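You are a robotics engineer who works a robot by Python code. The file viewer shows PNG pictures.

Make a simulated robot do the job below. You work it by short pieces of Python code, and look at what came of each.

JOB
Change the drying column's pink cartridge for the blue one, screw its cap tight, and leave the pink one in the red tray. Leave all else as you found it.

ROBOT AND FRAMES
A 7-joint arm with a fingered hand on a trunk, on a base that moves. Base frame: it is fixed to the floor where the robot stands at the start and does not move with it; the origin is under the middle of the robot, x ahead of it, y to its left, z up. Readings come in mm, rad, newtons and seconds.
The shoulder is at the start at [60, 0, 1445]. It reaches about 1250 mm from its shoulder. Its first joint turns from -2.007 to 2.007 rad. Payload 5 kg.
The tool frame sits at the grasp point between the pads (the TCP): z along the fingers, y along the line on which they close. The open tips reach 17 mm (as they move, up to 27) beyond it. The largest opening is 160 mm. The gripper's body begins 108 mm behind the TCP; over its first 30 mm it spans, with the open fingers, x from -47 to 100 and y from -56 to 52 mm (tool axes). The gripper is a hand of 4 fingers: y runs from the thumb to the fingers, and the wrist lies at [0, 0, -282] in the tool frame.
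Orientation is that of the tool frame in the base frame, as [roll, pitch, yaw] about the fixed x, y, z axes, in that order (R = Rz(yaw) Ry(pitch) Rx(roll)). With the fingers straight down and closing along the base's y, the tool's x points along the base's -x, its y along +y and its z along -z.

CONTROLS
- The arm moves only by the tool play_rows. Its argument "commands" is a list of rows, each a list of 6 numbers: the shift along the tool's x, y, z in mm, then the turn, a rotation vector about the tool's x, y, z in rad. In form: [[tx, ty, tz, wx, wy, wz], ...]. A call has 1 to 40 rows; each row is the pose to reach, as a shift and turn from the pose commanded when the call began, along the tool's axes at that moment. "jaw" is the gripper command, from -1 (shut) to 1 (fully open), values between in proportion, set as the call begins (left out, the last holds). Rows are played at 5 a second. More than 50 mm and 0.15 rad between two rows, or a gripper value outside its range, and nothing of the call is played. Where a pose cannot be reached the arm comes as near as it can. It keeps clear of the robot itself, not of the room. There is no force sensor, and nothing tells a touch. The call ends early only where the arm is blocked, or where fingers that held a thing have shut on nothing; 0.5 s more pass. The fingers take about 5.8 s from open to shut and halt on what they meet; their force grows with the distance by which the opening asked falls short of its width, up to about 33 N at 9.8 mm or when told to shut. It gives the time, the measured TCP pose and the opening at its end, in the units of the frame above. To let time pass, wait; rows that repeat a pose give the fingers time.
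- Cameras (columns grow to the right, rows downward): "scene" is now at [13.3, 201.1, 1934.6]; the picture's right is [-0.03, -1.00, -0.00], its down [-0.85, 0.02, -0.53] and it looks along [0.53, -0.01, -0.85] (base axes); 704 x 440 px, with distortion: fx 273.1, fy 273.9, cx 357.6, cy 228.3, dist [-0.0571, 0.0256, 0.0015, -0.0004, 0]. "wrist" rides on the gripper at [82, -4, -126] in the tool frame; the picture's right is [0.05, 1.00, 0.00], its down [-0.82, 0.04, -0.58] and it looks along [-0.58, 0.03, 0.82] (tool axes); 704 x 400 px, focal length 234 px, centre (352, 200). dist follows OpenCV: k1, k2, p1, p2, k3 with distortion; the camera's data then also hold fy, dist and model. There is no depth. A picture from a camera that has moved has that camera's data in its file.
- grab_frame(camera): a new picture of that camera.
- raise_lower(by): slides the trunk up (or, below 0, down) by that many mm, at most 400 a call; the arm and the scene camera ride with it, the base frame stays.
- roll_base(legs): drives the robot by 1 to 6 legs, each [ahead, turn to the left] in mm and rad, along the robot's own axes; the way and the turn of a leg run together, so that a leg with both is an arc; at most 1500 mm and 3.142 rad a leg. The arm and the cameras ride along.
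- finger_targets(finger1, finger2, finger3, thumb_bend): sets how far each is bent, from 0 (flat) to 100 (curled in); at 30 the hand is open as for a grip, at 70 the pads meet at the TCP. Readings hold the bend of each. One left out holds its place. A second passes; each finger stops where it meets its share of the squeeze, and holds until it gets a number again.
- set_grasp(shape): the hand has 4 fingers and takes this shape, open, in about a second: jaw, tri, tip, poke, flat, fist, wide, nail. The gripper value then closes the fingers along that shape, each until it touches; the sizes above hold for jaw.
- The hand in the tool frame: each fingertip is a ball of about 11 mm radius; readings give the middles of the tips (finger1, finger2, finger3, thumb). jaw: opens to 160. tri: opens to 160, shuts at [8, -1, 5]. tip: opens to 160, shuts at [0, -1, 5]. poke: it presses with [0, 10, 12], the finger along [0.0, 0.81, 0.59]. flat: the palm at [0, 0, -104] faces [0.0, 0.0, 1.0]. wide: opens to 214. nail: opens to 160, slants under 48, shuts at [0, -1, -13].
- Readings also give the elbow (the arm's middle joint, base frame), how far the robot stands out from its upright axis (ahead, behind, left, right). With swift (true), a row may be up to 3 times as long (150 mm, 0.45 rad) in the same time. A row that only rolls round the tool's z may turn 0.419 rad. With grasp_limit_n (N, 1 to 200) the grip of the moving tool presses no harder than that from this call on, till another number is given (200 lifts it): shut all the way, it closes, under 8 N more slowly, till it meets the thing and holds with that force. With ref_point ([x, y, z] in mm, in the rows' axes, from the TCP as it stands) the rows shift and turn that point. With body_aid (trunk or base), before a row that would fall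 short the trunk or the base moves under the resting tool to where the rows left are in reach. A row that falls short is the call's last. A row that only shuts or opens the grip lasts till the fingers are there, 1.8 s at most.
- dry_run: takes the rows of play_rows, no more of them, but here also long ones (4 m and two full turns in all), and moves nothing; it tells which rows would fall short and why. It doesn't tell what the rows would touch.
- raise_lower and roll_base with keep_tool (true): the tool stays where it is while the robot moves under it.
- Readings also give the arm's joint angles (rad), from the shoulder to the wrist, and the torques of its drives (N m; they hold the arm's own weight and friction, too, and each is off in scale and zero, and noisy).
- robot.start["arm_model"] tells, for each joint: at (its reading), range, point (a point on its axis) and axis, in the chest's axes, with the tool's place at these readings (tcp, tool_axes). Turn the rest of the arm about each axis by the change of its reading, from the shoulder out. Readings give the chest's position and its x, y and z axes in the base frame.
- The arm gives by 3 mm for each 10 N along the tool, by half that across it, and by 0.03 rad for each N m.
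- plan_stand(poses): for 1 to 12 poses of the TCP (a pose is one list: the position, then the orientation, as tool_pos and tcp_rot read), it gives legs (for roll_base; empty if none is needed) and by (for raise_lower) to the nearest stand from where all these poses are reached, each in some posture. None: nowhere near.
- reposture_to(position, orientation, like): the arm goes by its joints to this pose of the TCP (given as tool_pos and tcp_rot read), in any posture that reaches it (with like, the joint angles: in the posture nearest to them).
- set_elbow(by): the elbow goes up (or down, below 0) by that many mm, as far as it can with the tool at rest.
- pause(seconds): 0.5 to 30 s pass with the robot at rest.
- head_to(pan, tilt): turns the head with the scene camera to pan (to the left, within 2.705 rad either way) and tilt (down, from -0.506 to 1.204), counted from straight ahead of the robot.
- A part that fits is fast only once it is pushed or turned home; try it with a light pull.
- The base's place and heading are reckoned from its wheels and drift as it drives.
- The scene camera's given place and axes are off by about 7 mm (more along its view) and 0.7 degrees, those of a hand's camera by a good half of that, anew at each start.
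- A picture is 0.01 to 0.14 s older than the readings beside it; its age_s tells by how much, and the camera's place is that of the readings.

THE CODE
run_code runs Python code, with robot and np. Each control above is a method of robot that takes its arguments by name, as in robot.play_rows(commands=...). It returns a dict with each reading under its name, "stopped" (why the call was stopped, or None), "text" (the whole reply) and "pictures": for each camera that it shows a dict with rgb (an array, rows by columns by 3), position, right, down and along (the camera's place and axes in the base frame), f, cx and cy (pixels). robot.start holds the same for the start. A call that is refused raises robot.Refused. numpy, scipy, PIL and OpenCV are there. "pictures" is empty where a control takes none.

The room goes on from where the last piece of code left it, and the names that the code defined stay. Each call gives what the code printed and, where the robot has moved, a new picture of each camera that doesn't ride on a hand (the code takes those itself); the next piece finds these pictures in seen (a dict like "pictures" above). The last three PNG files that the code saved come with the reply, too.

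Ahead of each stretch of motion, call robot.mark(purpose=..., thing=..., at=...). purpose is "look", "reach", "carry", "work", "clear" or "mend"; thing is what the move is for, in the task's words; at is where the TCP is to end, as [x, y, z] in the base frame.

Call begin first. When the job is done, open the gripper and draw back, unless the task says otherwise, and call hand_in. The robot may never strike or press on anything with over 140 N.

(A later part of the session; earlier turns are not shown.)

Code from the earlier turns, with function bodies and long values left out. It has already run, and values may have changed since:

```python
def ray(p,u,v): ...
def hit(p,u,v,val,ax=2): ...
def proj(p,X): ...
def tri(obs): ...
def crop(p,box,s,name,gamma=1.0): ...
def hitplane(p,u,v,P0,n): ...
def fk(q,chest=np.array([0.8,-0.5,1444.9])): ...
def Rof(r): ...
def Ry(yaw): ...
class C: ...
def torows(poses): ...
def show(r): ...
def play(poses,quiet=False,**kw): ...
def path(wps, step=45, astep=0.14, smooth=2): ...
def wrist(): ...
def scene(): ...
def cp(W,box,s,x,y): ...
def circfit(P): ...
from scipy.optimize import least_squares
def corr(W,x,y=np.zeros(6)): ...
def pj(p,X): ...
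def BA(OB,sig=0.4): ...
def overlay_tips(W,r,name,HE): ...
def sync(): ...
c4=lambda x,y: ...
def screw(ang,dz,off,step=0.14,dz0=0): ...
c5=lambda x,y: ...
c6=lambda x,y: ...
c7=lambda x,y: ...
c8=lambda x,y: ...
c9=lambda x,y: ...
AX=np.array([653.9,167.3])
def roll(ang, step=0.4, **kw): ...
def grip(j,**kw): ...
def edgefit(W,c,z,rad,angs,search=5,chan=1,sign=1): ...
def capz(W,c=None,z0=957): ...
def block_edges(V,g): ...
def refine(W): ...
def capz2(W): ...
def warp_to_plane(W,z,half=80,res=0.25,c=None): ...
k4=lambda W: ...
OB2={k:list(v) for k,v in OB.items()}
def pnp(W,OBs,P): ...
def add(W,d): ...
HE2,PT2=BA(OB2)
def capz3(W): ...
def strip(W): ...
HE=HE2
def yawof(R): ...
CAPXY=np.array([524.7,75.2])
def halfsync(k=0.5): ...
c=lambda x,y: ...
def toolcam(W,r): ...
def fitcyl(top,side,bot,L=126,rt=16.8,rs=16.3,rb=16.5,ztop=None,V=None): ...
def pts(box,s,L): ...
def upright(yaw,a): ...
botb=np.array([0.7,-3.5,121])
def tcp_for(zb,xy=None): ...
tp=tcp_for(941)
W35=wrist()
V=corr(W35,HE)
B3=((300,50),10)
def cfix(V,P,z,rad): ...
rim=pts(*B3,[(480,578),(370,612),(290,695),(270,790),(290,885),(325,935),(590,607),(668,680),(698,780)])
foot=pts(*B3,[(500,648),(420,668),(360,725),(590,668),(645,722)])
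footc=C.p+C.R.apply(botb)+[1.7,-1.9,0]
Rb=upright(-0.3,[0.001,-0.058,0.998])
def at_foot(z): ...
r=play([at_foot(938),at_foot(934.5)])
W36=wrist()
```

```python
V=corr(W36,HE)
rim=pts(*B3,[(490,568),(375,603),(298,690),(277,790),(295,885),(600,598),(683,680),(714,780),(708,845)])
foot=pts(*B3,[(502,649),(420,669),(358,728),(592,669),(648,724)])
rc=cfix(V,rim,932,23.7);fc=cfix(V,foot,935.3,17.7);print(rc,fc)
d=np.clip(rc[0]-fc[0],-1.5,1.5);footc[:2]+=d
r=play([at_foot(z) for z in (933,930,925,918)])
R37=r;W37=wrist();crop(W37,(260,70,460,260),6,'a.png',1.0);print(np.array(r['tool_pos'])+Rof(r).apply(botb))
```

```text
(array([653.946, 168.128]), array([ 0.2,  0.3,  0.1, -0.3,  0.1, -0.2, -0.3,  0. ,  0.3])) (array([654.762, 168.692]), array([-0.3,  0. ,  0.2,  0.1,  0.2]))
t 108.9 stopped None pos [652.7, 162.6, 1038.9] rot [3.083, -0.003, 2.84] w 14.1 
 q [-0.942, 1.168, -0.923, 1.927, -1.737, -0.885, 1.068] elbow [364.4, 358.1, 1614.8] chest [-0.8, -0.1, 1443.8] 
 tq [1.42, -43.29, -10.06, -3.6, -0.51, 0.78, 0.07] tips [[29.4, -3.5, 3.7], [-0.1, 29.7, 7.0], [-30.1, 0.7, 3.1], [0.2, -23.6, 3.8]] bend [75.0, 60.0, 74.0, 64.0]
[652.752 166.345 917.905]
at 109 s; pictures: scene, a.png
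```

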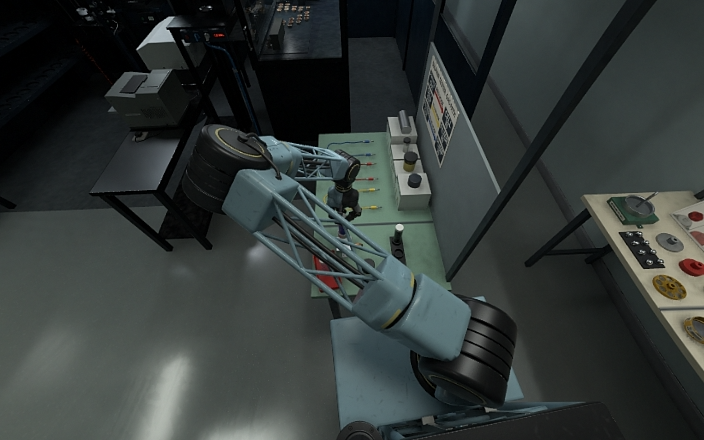

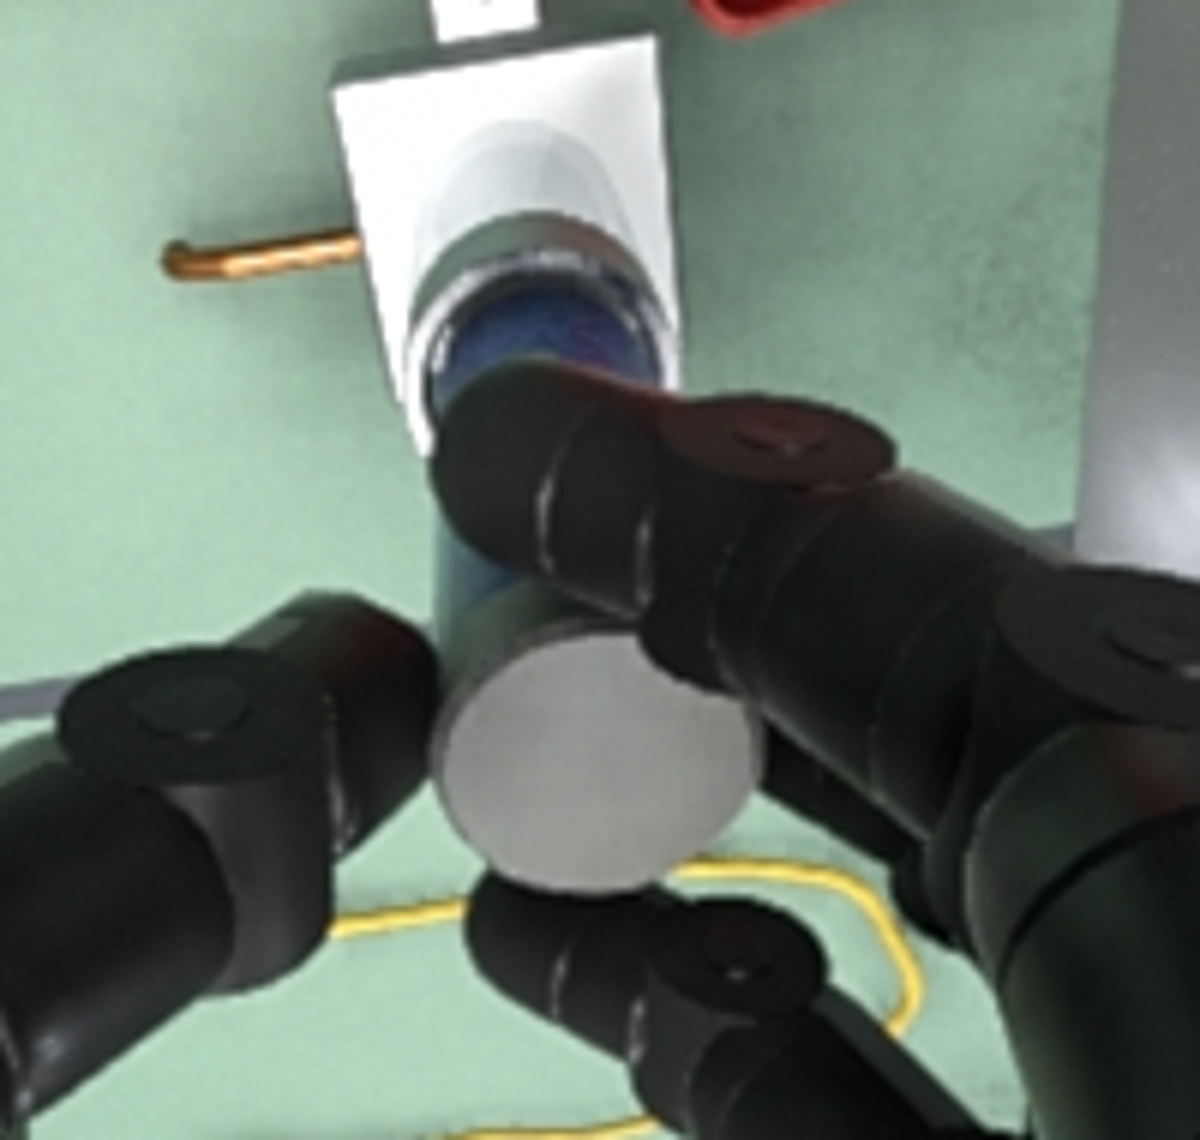

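```python
r=play([at_foot(z) for z in (905,888,871,855,842,834,829,826)])
R38=r;W38=wrist();crop(W38,(260,70,460,260),6,'a.png',1.0);print(C.p)
```

```text
t 110.8 stopped None pos [654.0, 163.6, 948.9] rot [3.084, -0.004, 2.842] w 14.1 
 q [-0.89, 1.299, -0.827, 1.859, -1.604, -0.827, 1.002] elbow [391.9, 359.9, 1548.5] chest [-1.8, -0.0, 1445.4] 
 tq [2.93, -41.16, -8.23, -2.69, -0.31, 1.32, -0.02] tips [[29.4, -3.5, 3.7], [-0.1, 29.7, 7.0], [-30.1, 0.7, 3.1], [0.2, -23.6, 3.8]] bend [75.0, 60.0, 74.0, 64.0]
[654.296 161.296 947.   ]
at 111 s; pictures: scene, a.png
```

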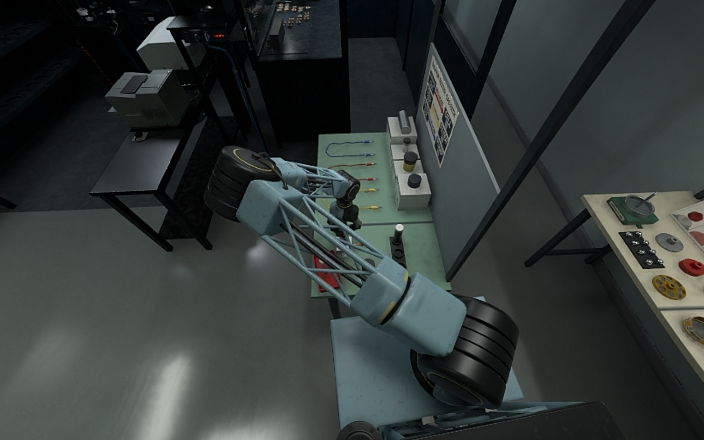

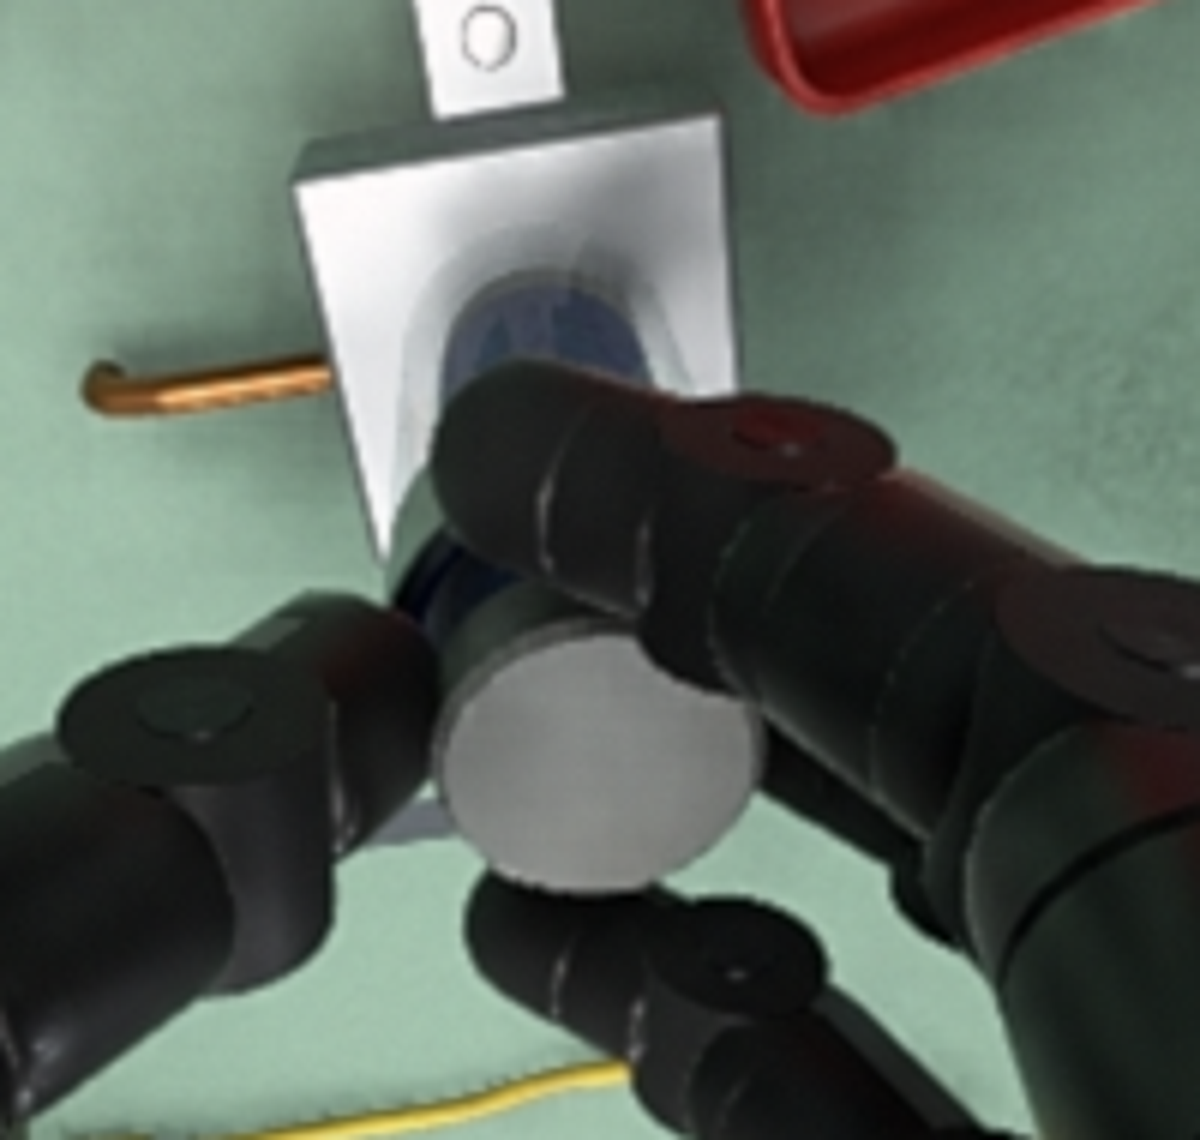

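```python
robot.mark(purpose='clear',thing="blue cartridge",at=[654,163,1000])
r=grip(-0.05)
if r['grip_width']>55:
    r=play(path([(C.p+[0,2,48],Ry(-0.2))],step=25))
    R39=r;W39=wrist();crop(W39,(300,60,410,190),9,'a.png',1.2)
    robot.mark(purpose='reach',thing="drying column's cap",at=[525,75,827])
    r=play(path([([550,93,1000],Ry(0.9)),([525,75,930],Ry(1.5)),([525,75,875],Ry(1.7))],step=35))
    R40=r;W40=wrist();crop(W40,(280,70,430,220),7,'b.png',0.8)
```

```text
t 112.9 stopped None pos [654.2, 161.8, 947.2] rot [3.084, -0.003, 2.839] w 79.9 
 q [-0.888, 1.302, -0.826, 1.859, -1.6, -0.826, 1.0] elbow [392.9, 357.3, 1550.8] chest [-1.4, 0.1, 1445.2] 
 tq [0.37, -43.99, -9.12, -2.13, -0.4, 0.69, -0.01] tips [[30.3, 49.4, 5.6], [0.2, 55.3, 5.4], [-29.8, 47.6, 6.1], [-0.5, -52.9, 3.9]] bend [51.0, 47.0, 51.0, 50.0]
t 113.8 stopped None pos [650.2, 164.9, 997.2] rot [-3.141, 0.0, 2.943] w 76.1 
 q [-0.953, 1.246, -0.894, 1.881, -1.735, -0.845, 1.018] elbow [367.2, 372.6, 1580.5] chest [-1.4, 0.1, 1445.2] 
 tq [1.52, -43.43, -10.1, -4.0, -0.45, 0.73, 0.12] tips [[30.3, 49.4, 5.6], [-0.8, 48.2, 6.8], [-29.8, 47.6, 6.1], [-0.3, -50.5, 4.1]] bend [51.0, 51.0, 51.0, 51.0]
t 117.1 stopped None pos [523.2, 76.7, 875.8] rot [3.135, -0.004, -1.44] w 76.1 
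 q [-0.88, 1.403, -0.733, 2.103, -1.248, -0.771, -1.415] elbow [400.6, 365.7, 1496.9] chest [-1.6, -0.0, 1444.9] 
 tq [1.65, -42.35, -8.18, 3.56, -0.52, 0.8, 0.03] tips [[30.3, 49.4, 5.6], [-0.8, 48.2, 6.8], [-29.8, 47.6, 6.1], [-0.3, -50.5, 4.1]] bend [51.0, 51.0, 51.0, 51.0]
at 117 s; pictures: scene, a.png, b.png
```

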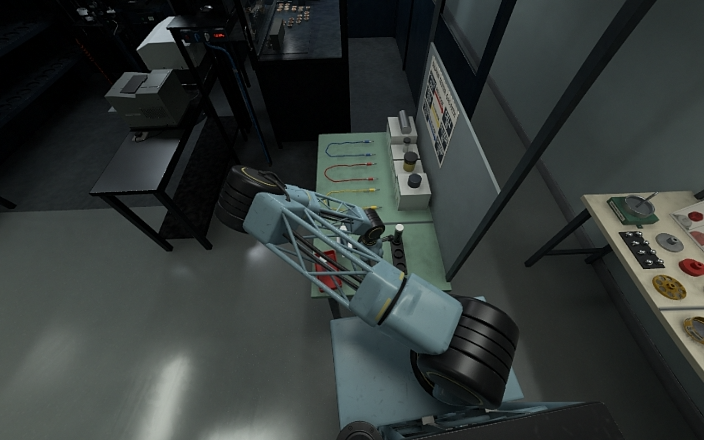

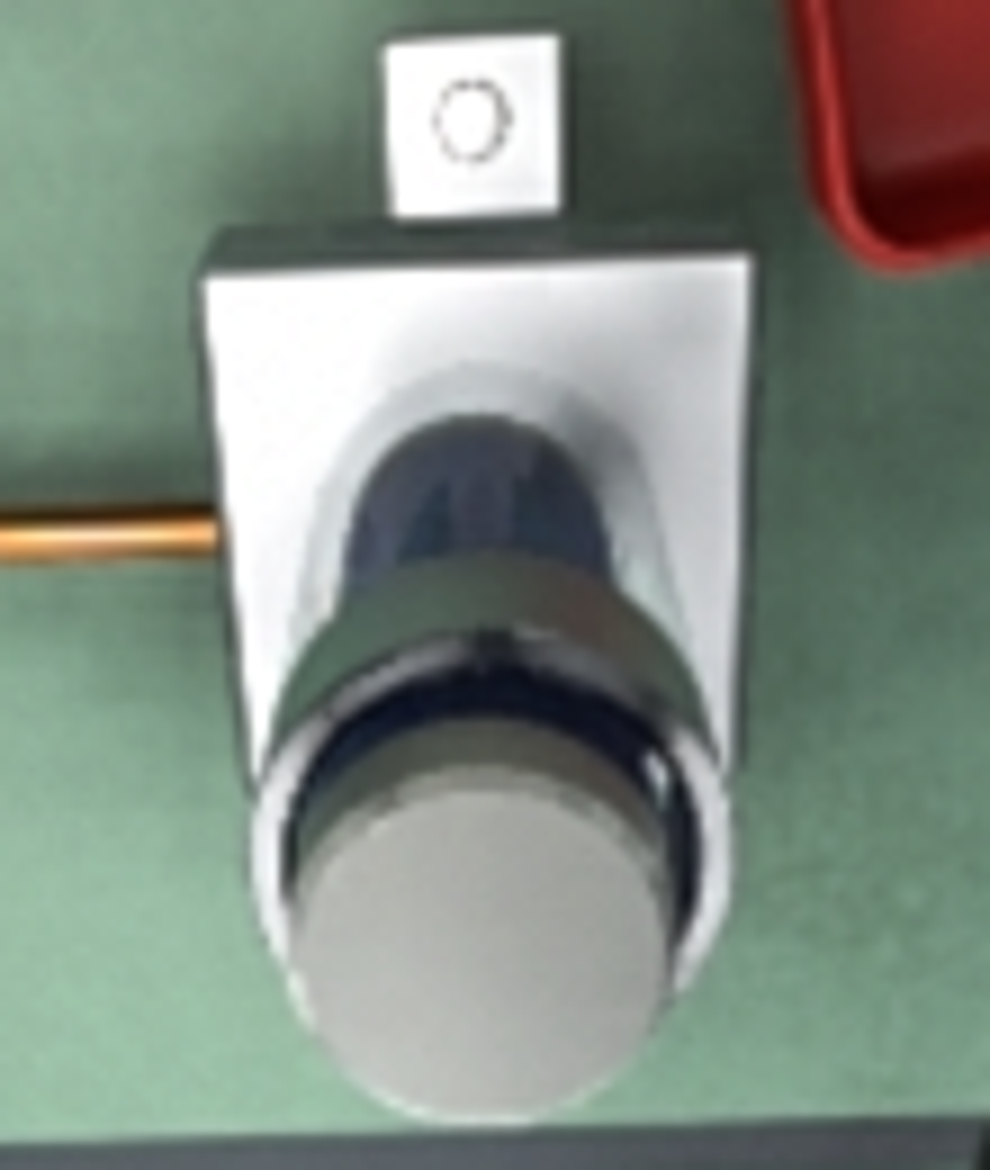

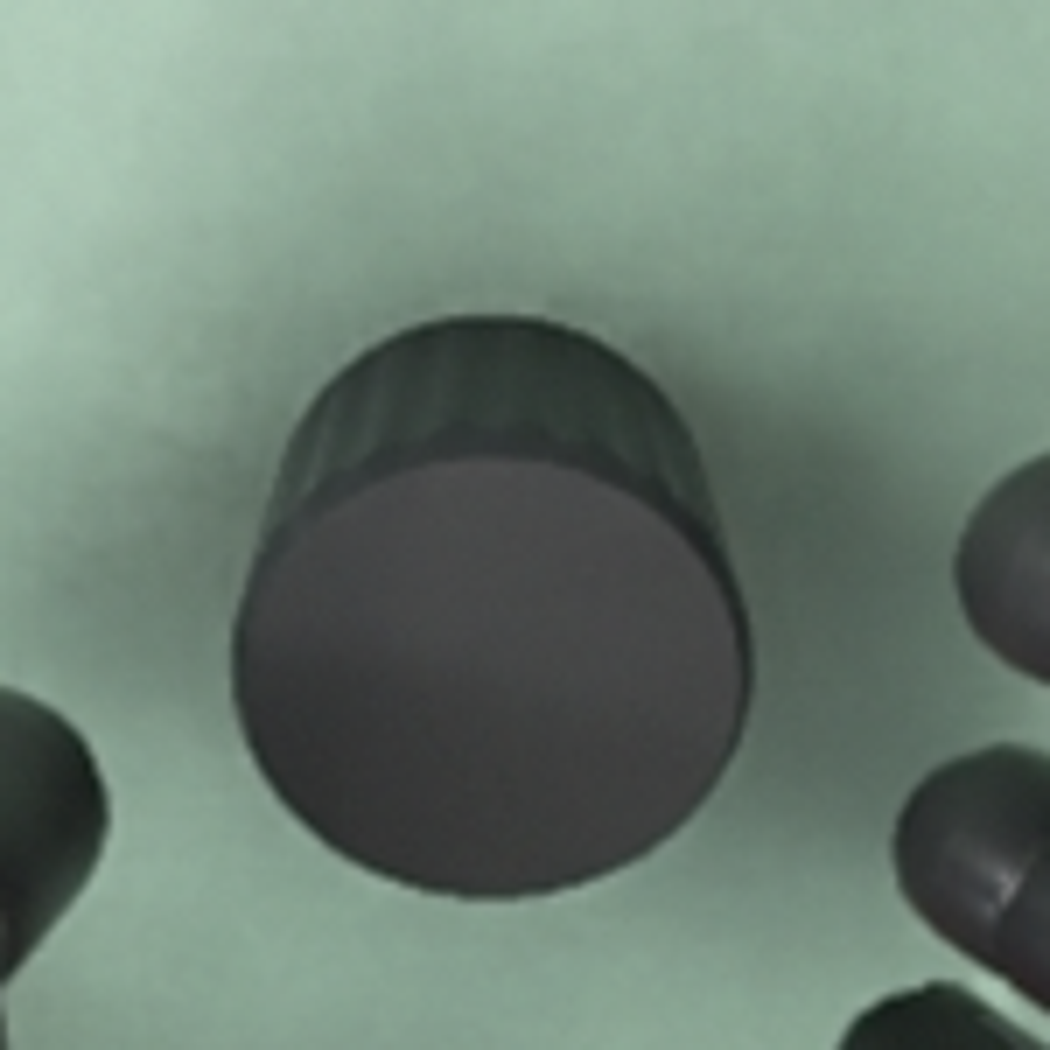

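```python
V=corr(W40,HE)
cc=cfix(V,pts((280,70),7,[(232,660),(270,780),(370,868),(492,899),(620,868),(720,770),(754,660)]),839,27.6);print(cc,CAPXY)
print('blue top',circfit([hit(corr(W39,HE),u,v,951) for u,v in pts((300,60),9,[(480,785),(345,840),(292,960),(340,1075),(480,1128),(610,1075),(668,960),(620,840)])]))
cxy=(cc[0]+CAPXY)/2
halfsync(0.6)
tgt=np.r_[cxy,826.5]-C.R.apply([0,-0.8,0])
r=play([(tgt+[0,0,dz],C.R) for dz in (30,14,4,0)])
r=grip(-1,grasp_limit_n=200)
R41=r;W41=wrist();crop(W41,(230,50,490,280),4,'b.png',0.6)
```

```text
(array([524.245,  72.789]), array([ 0.8,  0.1, -0.1,  0.2,  0.1, -0.1,  0.8])) [524.7  75.2]
blue top (array([654.282, 165.138]), np.float64(17.018942187471495), np.float64(0.1893046696410657))
t 118.4 stopped None pos [523.5, 72.6, 826.1] rot [3.138, -0.003, -1.445] w 76.1 
 q [-0.852, 1.484, -0.689, 2.035, -1.18, -0.756, -1.438] elbow [412.3, 357.5, 1455.1] chest [-1.4, 0.1, 1444.9] 
 tq [0.04, -41.26, -7.89, 3.03, -0.42, 0.82, 0.08] tips [[30.3, 49.4, 5.6], [-0.8, 48.2, 6.8], [-29.8, 47.6, 6.1], [-0.3, -50.5, 4.1]] bend [51.0, 51.0, 51.0, 51.0]
t 121.4 stopped None pos [523.6, 72.7, 825.8] rot [3.138, -0.003, -1.445] w 40.9 
 q [-0.852, 1.484, -0.689, 2.035, -1.18, -0.756, -1.438] elbow [412.3, 357.5, 1455.1] chest [-1.4, -0.0, 1444.9] 
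 tq [1.87, -41.02, -7.71, 4.25, -0.58, 0.85, -0.04] tips [[30.0, 16.5, 5.5], [-0.4, 35.6, 5.5], [-30.5, 21.0, 6.3], [0.0, -38.1, 3.6]] bend [67.0, 57.0, 64.0, 57.0]
at 121 s; pictures: scene, b.png
```

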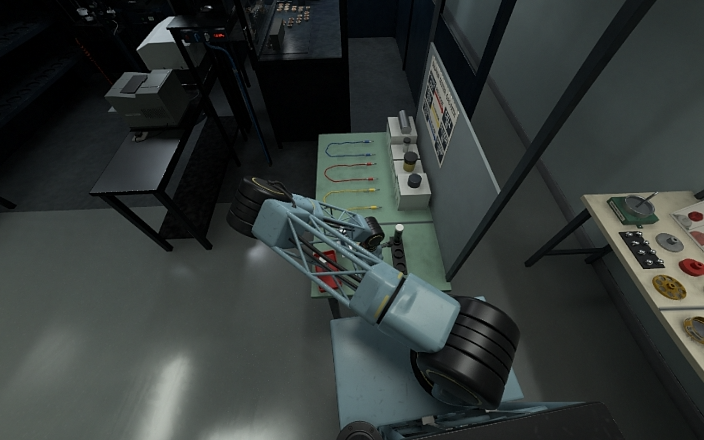

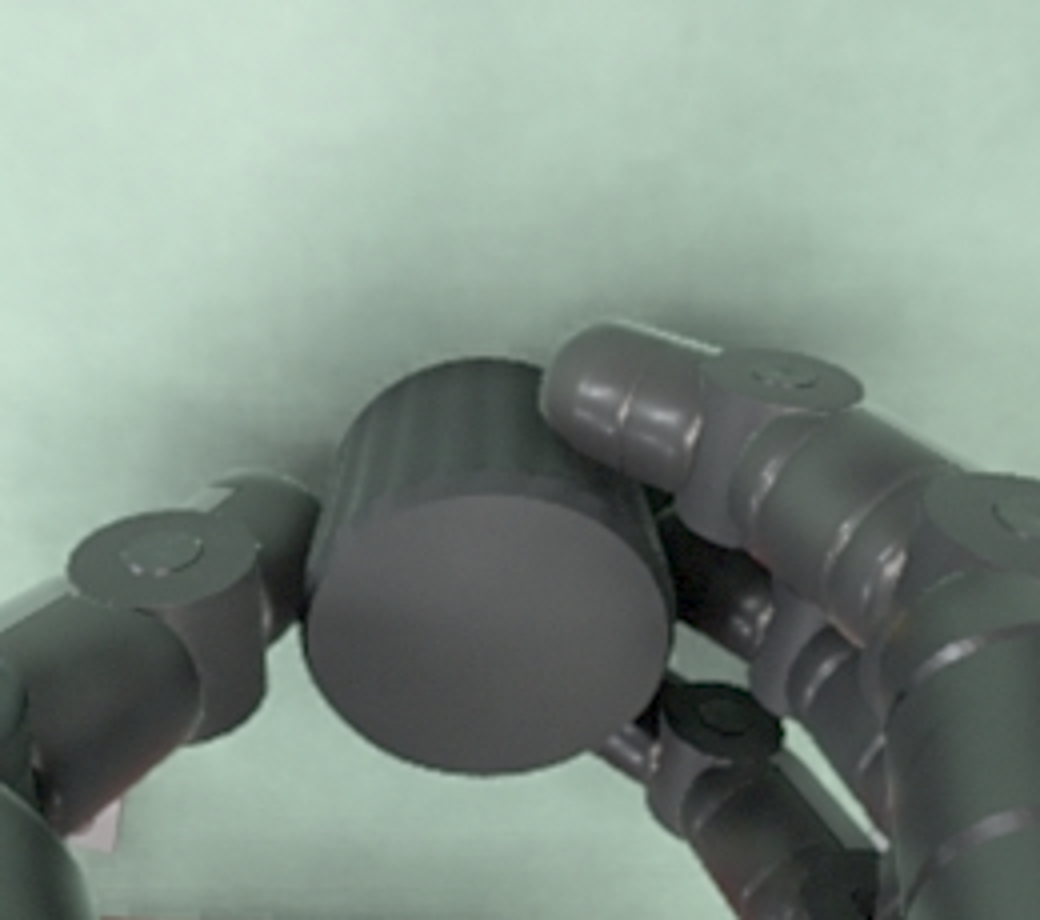

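```python
OFF=np.array([-1.9,-0.9,0]);Rc=Ry(3.65)
tp=np.r_[AX,992]-Rc.apply(OFF);print(tp)
robot.mark(purpose='carry',thing="drying column's cap",at=[float(tp[0]),float(tp[1]),950])
r=play([(C.p+[0,0,10],C.R)],quiet=True) if False else None
rows=path([(C.p+[0,0,30],C.R),([545,88,1005],Ry(2.6)),(tp+[0,0,14],Rc)],step=32)+[(tp,Rc)]
r=play(rows)
R42=r;W42=wrist();crop(W42,(230,50,490,280),4,'b.png',0.6);print(np.array(r['tool_pos'])+Rof(r).apply(OFF+[0,0,30]),Rof(r).apply([0,0,1]))
```

```text
[655.998 167.439 992.   ]
t 125.1 stopped None pos [655.8, 165.9, 993.4] rot [3.141, 0.004, 0.507] w 40.1 
 q [-1.004, 1.328, -0.984, 1.864, -1.667, -0.948, -2.831] elbow [351.8, 394.3, 1541.0] chest [0.0, -0.2, 1444.1] 
 tq [1.23, -43.94, -11.13, -1.99, -0.48, 0.92, 0.12] tips [[30.0, 16.5, 5.5], [-0.4, 35.6, 5.5], [-30.5, 21.0, 6.3], [0.0, -38.1, 3.6]] bend [67.0, 57.0, 64.0, 57.0]
[653.606 165.69  963.407] [-0.003 -0.002 -1.   ]
at 125 s; pictures: scene, b.png
```

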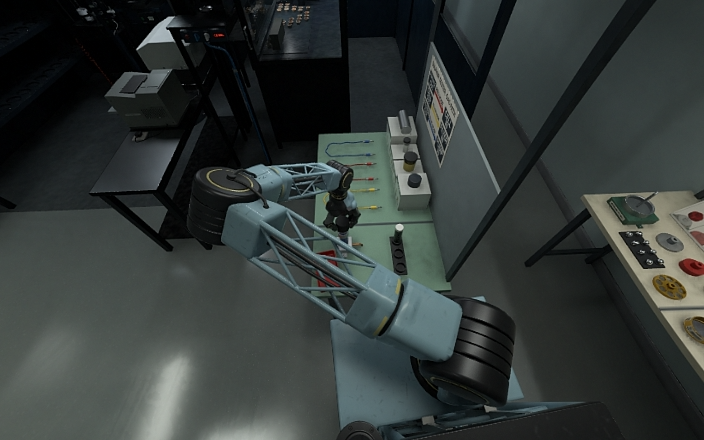

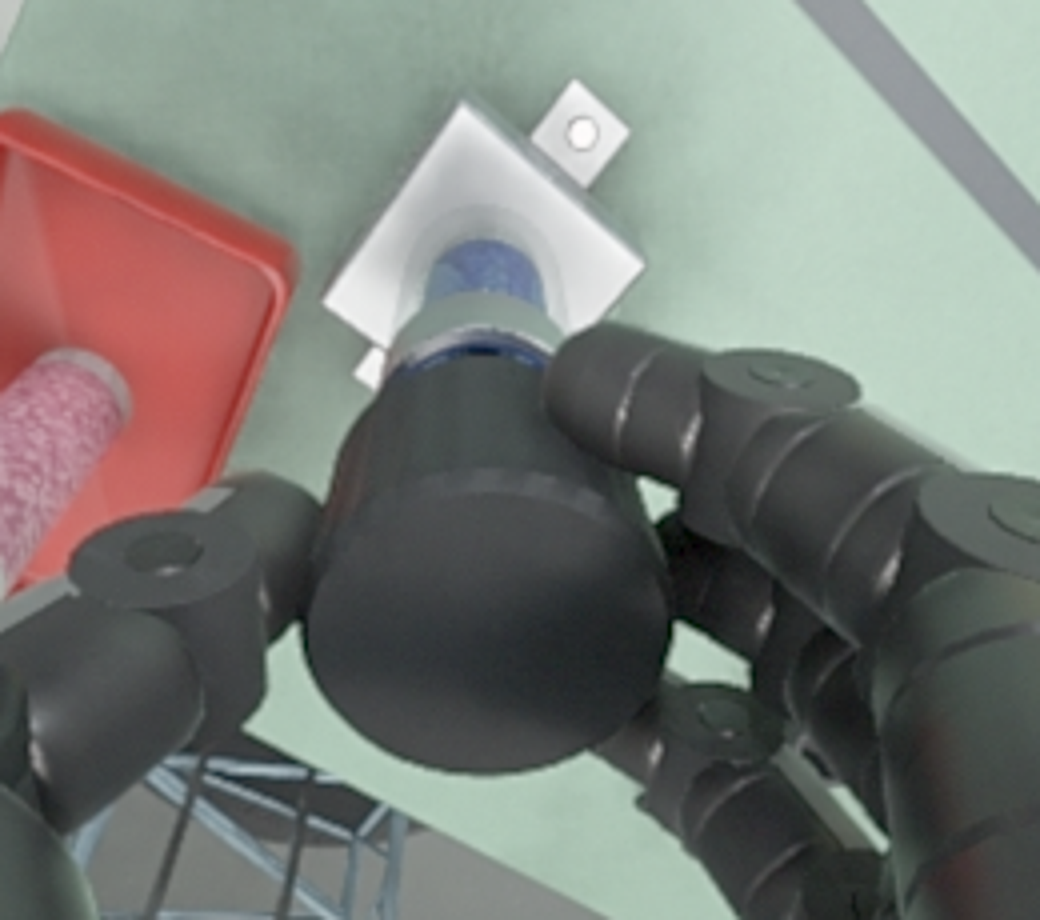

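```python
p0=C.p+[0.2,0.7,0]
r=play([(np.r_[p0[:2],z],Rc) for z in (982,974,969)])
R43=r;W43=wrist();crop(W43,(280,60,420,250),6,'b.png',0.8);print(np.array(r['tool_pos'])+Rof(r).apply(OFF+[0,0,30]),Rof(r).apply([0,0,1]))
```

```text
t 126.1 stopped None pos [657.5, 167.3, 969.9] rot [3.141, 0.002, 0.505] w 40.1 
 q [-0.993, 1.363, -0.962, 1.843, -1.632, -0.934, -2.84] elbow [359.2, 392.7, 1524.1] chest [-0.1, 1.1, 1445.5] 
 tq [2.83, -44.25, -11.39, -2.37, -0.27, 0.88, 0.03] tips [[30.0, 16.5, 5.5], [-0.4, 35.6, 5.5], [-30.5, 21.0, 6.3], [0.0, -38.1, 3.6]] bend [67.0, 57.0, 64.0, 57.0]
[655.358 167.124 939.903] [-0.001 -0.001 -1.   ]
at 126 s; pictures: scene, b.png
```

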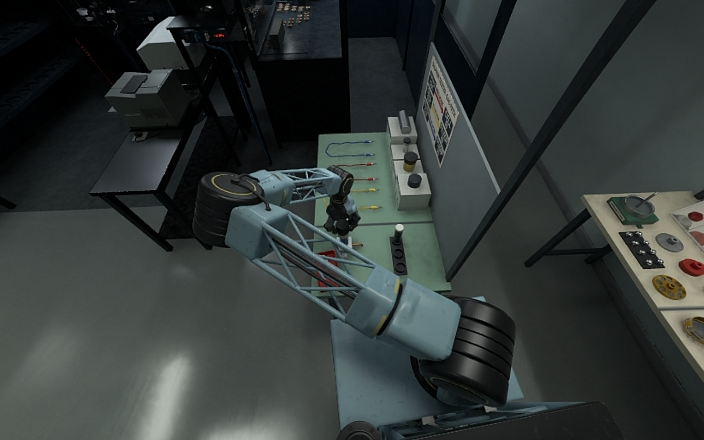

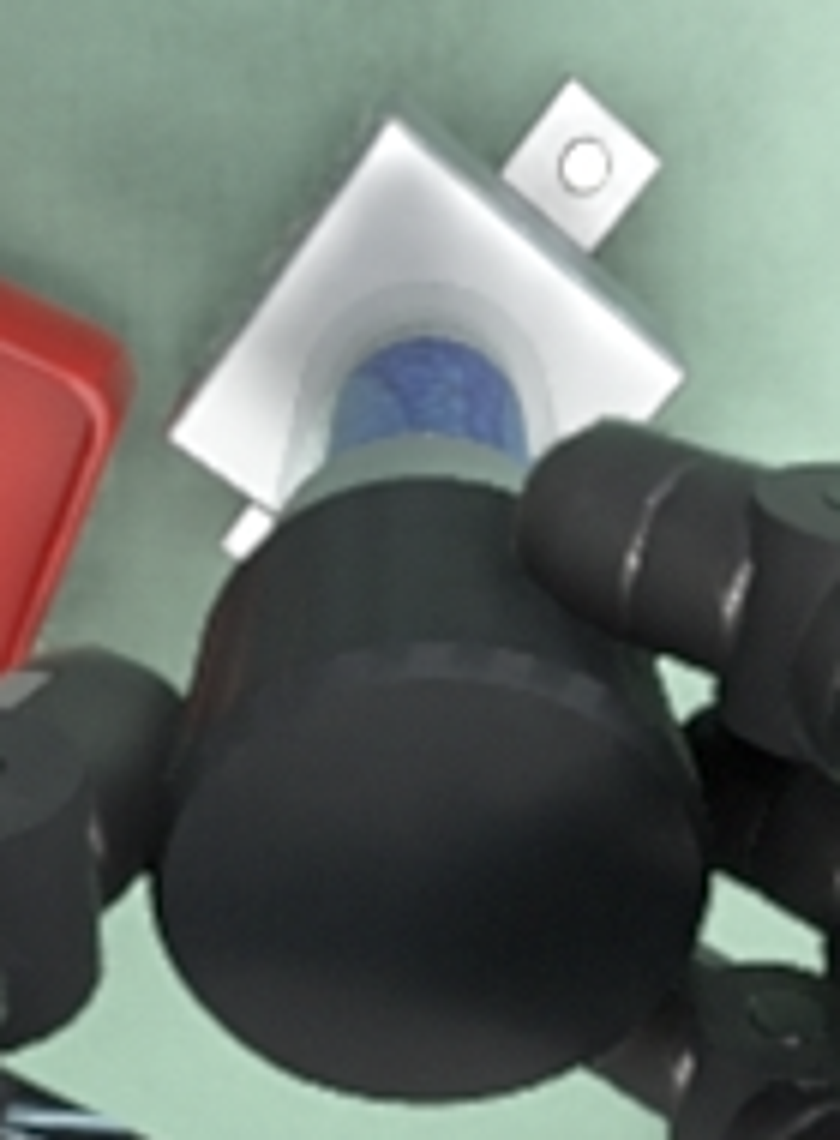

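```python
c=lambda x,y:cp(W43,(280,60),6,x,y)
for k,v in dict(boltfar=(585,166),tabc1=(574,76),tabc2=(663,164),blockA=(167,437),blockB=(393,116),blockC=(686,378)).items(): OB2[k].append(c(*v))
V,y=pnp(W43,OB2,PT2);print(y)
a0=np.arctan2(*(AX-W43['position'][:2])[::-1]);_,P=edgefit(W43,AX,983,27.8,a0+np.linspace(-1.3,1.3,60))
Q=np.array([hit(V,u,v,982.9+y[2])[:2] for u,v in P]);s=least_squares(lambda c:np.linalg.norm(Q-c,axis=1)-27.6,AX,loss='soft_l1',f_scale=0.3);print(s.x)
d=np.clip(AX-(s.x+np.array([655.36,167.12]))/2,-1.5,1.5);print(d)
p0=C.p+np.r_[d,0]
r=play([(np.r_[p0[:2],z],Rc) for z in (967,963,958,953,950,948)])
R44=r;W44=wrist();crop(W44,(230,50,490,280),4,'b.png',0.6);print(C.p,np.array(r['tool_pos'])+Rof(r).apply(OFF+[0,0,30]),Rof(r).apply([0,0,1]))
```

```text
[ 0.005  0.524 -0.383  0.001  0.     0.   ]
[654.661 166.874]
[-1.111  0.303]
t 127.5 stopped None pos [656.4, 168.4, 949.3] rot [3.139, 0.002, 0.505] w 40.1 
 q [-0.986, 1.388, -0.937, 1.831, -1.606, -0.913, -2.848] elbow [363.2, 394.5, 1510.3] chest [0.2, 0.9, 1445.4] 
 tq [0.73, -44.73, -10.42, -1.71, -0.48, -0.01, 0.19] tips [[29.7, 16.0, 6.1], [-0.4, 35.6, 5.5], [-30.5, 21.0, 6.3], [0.0, -38.1, 3.6]] bend [67.0, 57.0, 64.0, 57.0]
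[655.087 168.442 948.   ] [654.287 168.171 919.302] [-0.    -0.003 -1.   ]
at 127 s; pictures: scene, b.png
```

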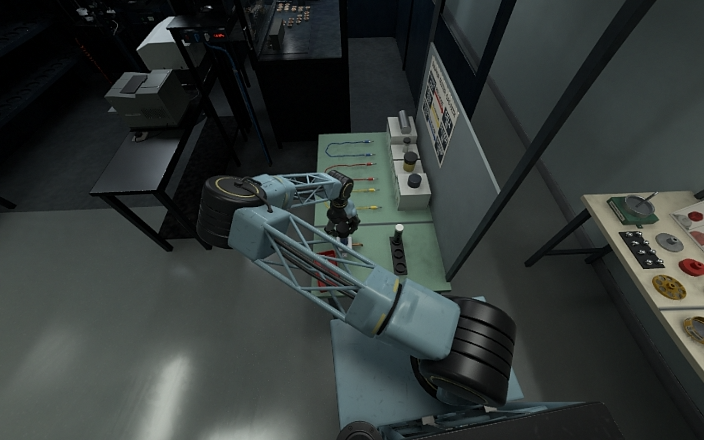

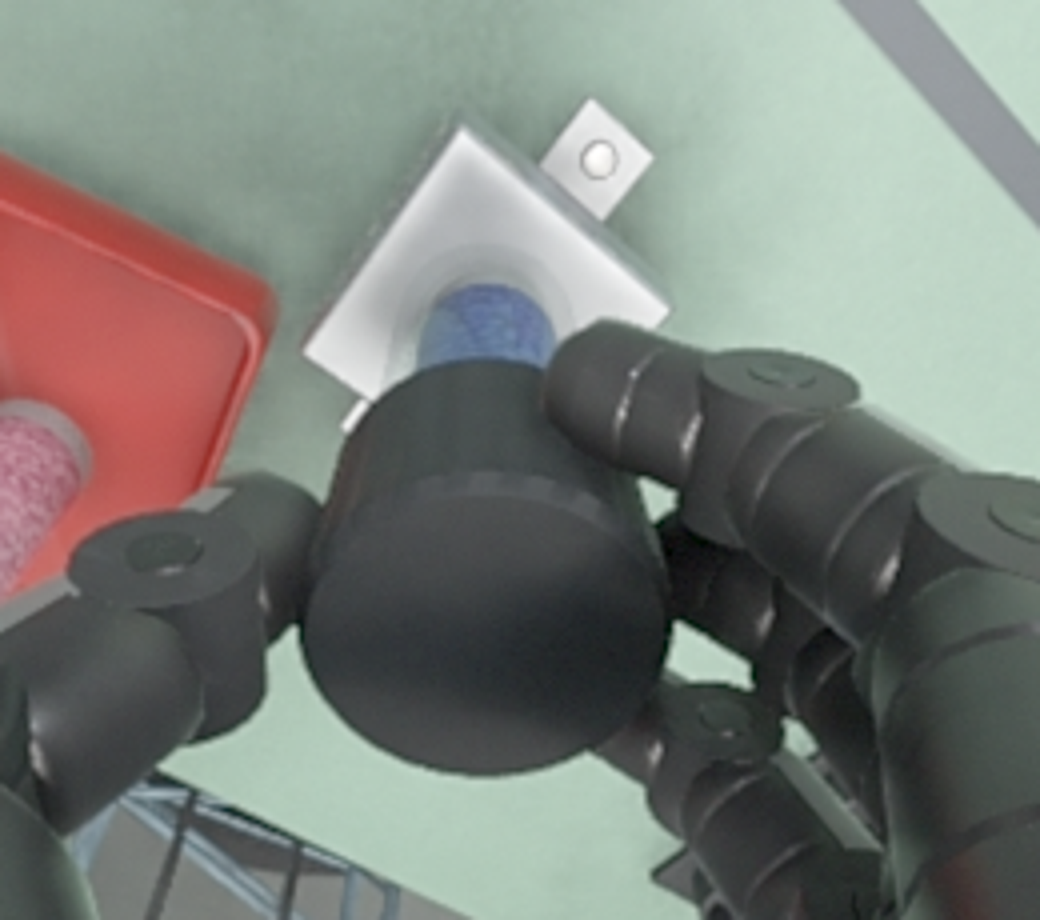

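```python
robot.mark(purpose='work',thing="drying column's cap",at=[654,167,946])
def lag(r): return float((Rof(r)*C.R.inv()).as_rotvec()[2])
r=play(screw(-2.85,-0.9,OFF,dz0=-2.5));print(C.p,'lag',lag(r))
R45=r;W45=wrist();crop(W45,(230,50,490,280),4,'b.png',0.6)
```

```text
t 132.0 stopped None pos [652.2, 166.6, 947.4] rot [3.138, -0.001, -2.343] w 40.6 
 q [-0.993, 1.4, -0.951, 1.838, -1.587, -0.934, -0.014] elbow [360.5, 398.5, 1503.8] chest [0.9, -0.6, 1443.5] 
 tq [-0.33, -41.95, -7.64, -1.75, -0.44, -0.03, -0.02] tips [[29.7, 16.0, 6.1], [0.2, 34.6, 5.4], [-30.5, 21.0, 6.3], [0.0, -38.1, 3.6]] bend [67.0, 58.0, 65.0, 57.0]
[651.02  167.567 944.6  ] lag -0.0014091411059854058
at 132 s; pictures: scene, b.png
```

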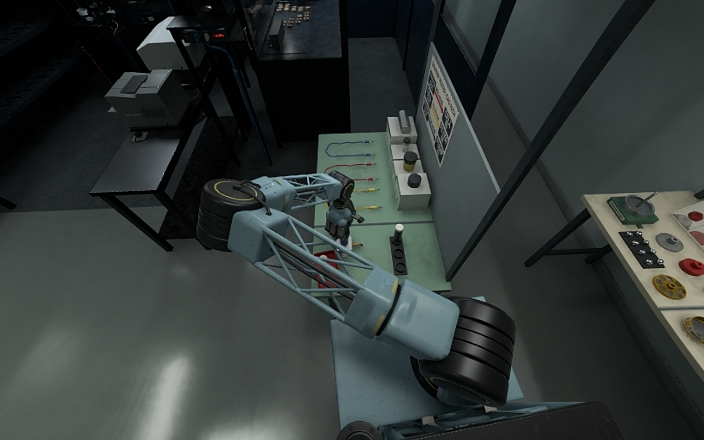

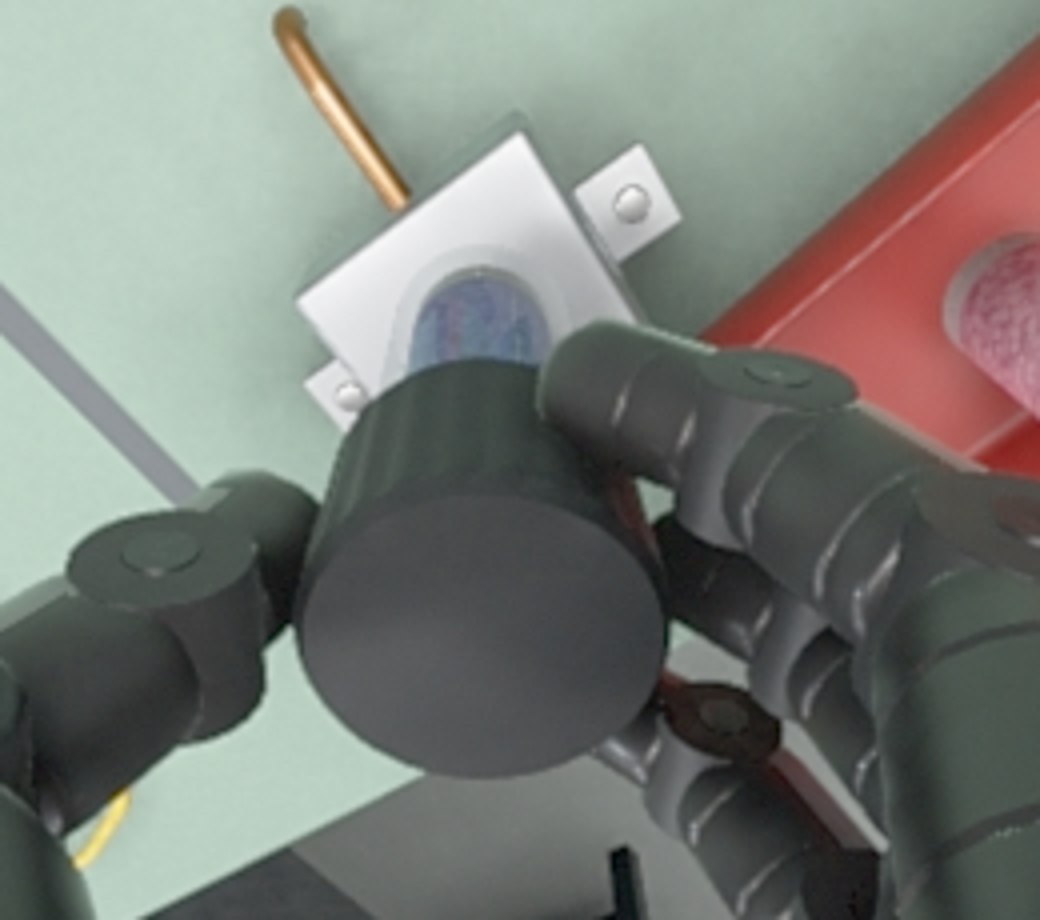

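```python
OFF=np.array([-1.3,-1.2,0])
r=play(screw(-2.85,-0.9,OFF));print(C.p,'lag',lag(r))
R46=r;W46=wrist();crop(W46,(230,50,490,280),4,'b.png',0.6)
```

```text
t 136.5 stopped None pos [655.1, 167.5, 946.6] rot [3.135, -0.003, 1.094] w 40.6 
 q [-1.0, 1.407, -0.956, 1.834, -1.574, -0.934, 2.834] elbow [357.2, 399.1, 1501.1] chest [0.9, -0.3, 1443.0] 
 tq [3.87, -40.35, -9.03, -0.29, -0.63, 1.12, -0.01] tips [[29.7, 16.0, 6.1], [0.4, 35.7, 6.2], [-30.5, 21.0, 6.3], [0.0, -38.1, 3.6]] bend [67.0, 58.0, 65.0, 57.0]
[654.451 168.264 943.7  ] lag 0.00239744690510303
at 136 s; pictures: scene, b.png
```

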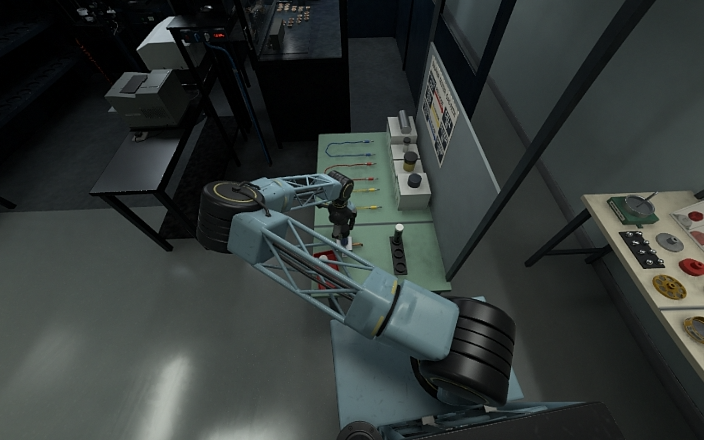

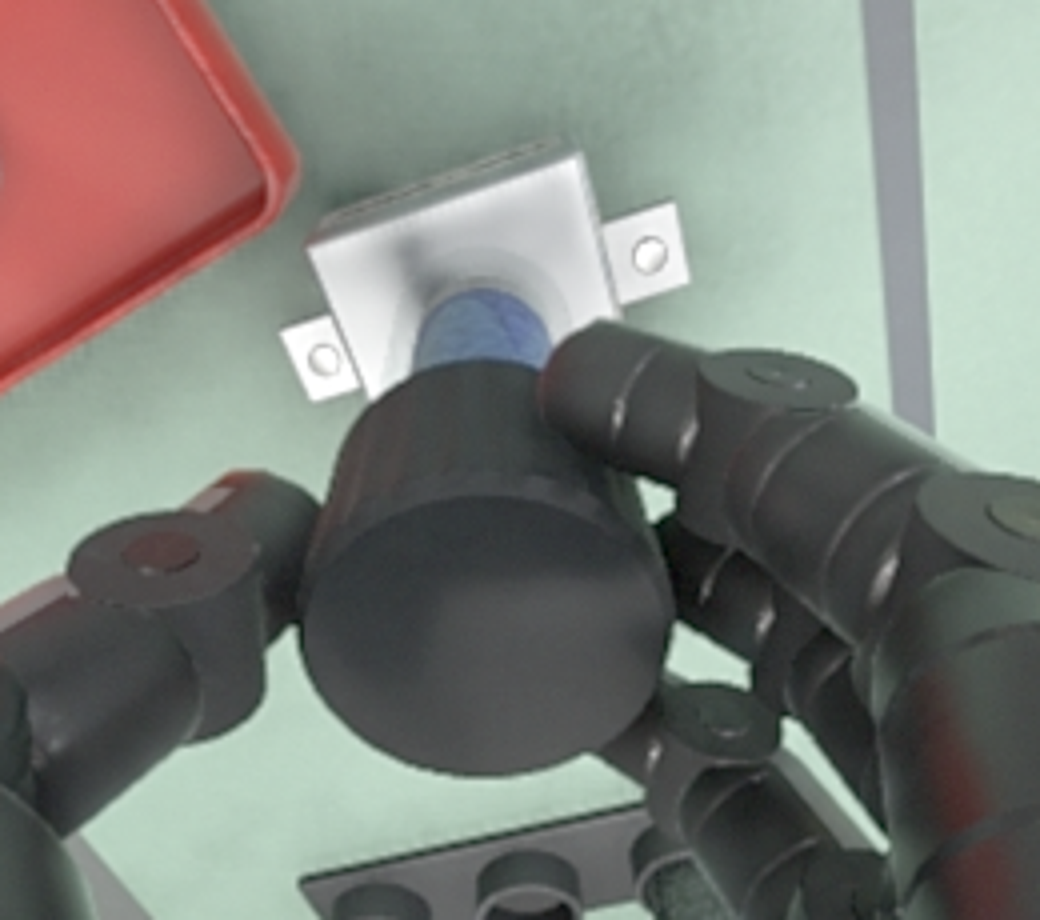

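```python
add(W46,dict(boltfar=(650,256),tabc1=(674,200),tabc2=(692,281),blockA=(306,248),blockB=(582,152),boltnear=(324,360)))
add(W44,dict(boltfar=(598,160),tabc1=(591,97),tabc2=(655,158),blockA=(301,352),blockB=(461,124),blockC=(672,312)))
print(capz3(W44),capz3(W46))
robot.mark(purpose='work',thing="drying column's cap",at=[654,167,942])
def regrip(back):
    r=grip(-0.1)
    if r['grip_width']<64: return None
    r=roll(back)
    if r['stopped']: return None
    e=AX-(np.array(r['tool_pos'])+Rof(r).apply([0,-1,0]))[:2];print('centre error',e)
    if np.linalg.norm(e)>2.0: play([(C.p+np.r_[e*0.7,0],C.R)],quiet=True)
    return grip(-1)
r=regrip(5.7)
if r:
    OFF=np.array([-0.5,-1.0,0])
    r=play(screw(-5.7,-1.8,OFF,step=0.145));print(C.p,'lag',lag(r))
R47=r;W47=wrist();crop(W47,(230,50,490,280),4,'b.png',0.6)
```

```text
(array([962.581]), array([ 0.235,  0.246, -0.519]), np.float64(1073.5168651550293)) (array([961.397]), array([ 0.116, -0.118, -0.394]), np.float64(1072.2585179455352))
t 138.2 stopped None pos [653.8, 167.4, 943.3] rot [-3.141, 0.001, 1.095] w 75.3 
 q [-0.995, 1.412, -0.953, 1.827, -1.58, -0.937, 2.84] elbow [359.3, 398.0, 1495.2] chest [-0.3, 0.8, 1443.0] 
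 tq [1.16, -45.17, -12.71, -1.61, -0.54, 0.78, -0.05] tips [[30.4, 47.3, 6.3], [0.3, 49.0, 6.2], [-29.3, 46.5, 5.9], [-0.2, -52.1, 4.0]] bend [52.0, 51.0, 52.0, 50.0]
t 142.4 stopped None pos [655.2, 166.2, 943.8] rot [-3.139, -0.001, 0.513] w 72.8 
 q [-0.972, 1.386, -0.92, 1.829, -1.599, -0.899, -2.869] elbow [366.2, 388.7, 1510.9] chest [1.0, -0.3, 1445.0] 
 tq [0.87, -44.24, -10.8, -0.75, -0.49, 0.88, 0.17] tips [[30.4, 47.3, 6.3], [-1.0, 46.7, 5.7], [-29.3, 46.5, 5.9], [0.3, -49.3, 3.9]] bend [52.0, 52.0, 52.0, 51.0]
centre error [-0.809  0.229]
t 145.5 stopped None pos [653.6, 168.1, 943.3] rot [3.141, -0.003, 0.508] w 43.5 
 q [-0.974, 1.388, -0.918, 1.831, -1.599, -0.897, -2.862] elbow [366.0, 391.8, 1510.4] chest [0.8, 0.2, 1444.9] 
 tq [2.97, -45.32, -12.6, -1.01, -0.19, 1.47, 0.01] tips [[29.6, 20.0, 5.3], [0.4, 36.4, 5.8], [-30.0, 20.8, 6.5], [-0.6, -37.3, 3.1]] bend [66.0, 57.0, 65.0, 57.0]
t 153.9 stopped None pos [654.2, 167.9, 940.5] rot [3.14, 0.002, 1.093] w 42.3 
 q [-0.993, 1.41, -0.944, 1.827, -1.581, -0.925, 2.84] elbow [361.3, 398.8, 1499.8] chest [0.5, -0.8, 1443.7] 
 tq [1.29, -47.28, -13.7, -1.64, 0.07, 1.19, 0.02] tips [[29.8, 19.3, 5.9], [0.4, 36.4, 5.8], [-30.0, 20.8, 6.5], [0.0, -38.3, 4.1]] bend [66.0, 57.0, 65.0, 57.0]
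[654.645 168.877 941.9  ] lag 0.0014089382971983343
at 154 s; pictures: scene, b.png
```

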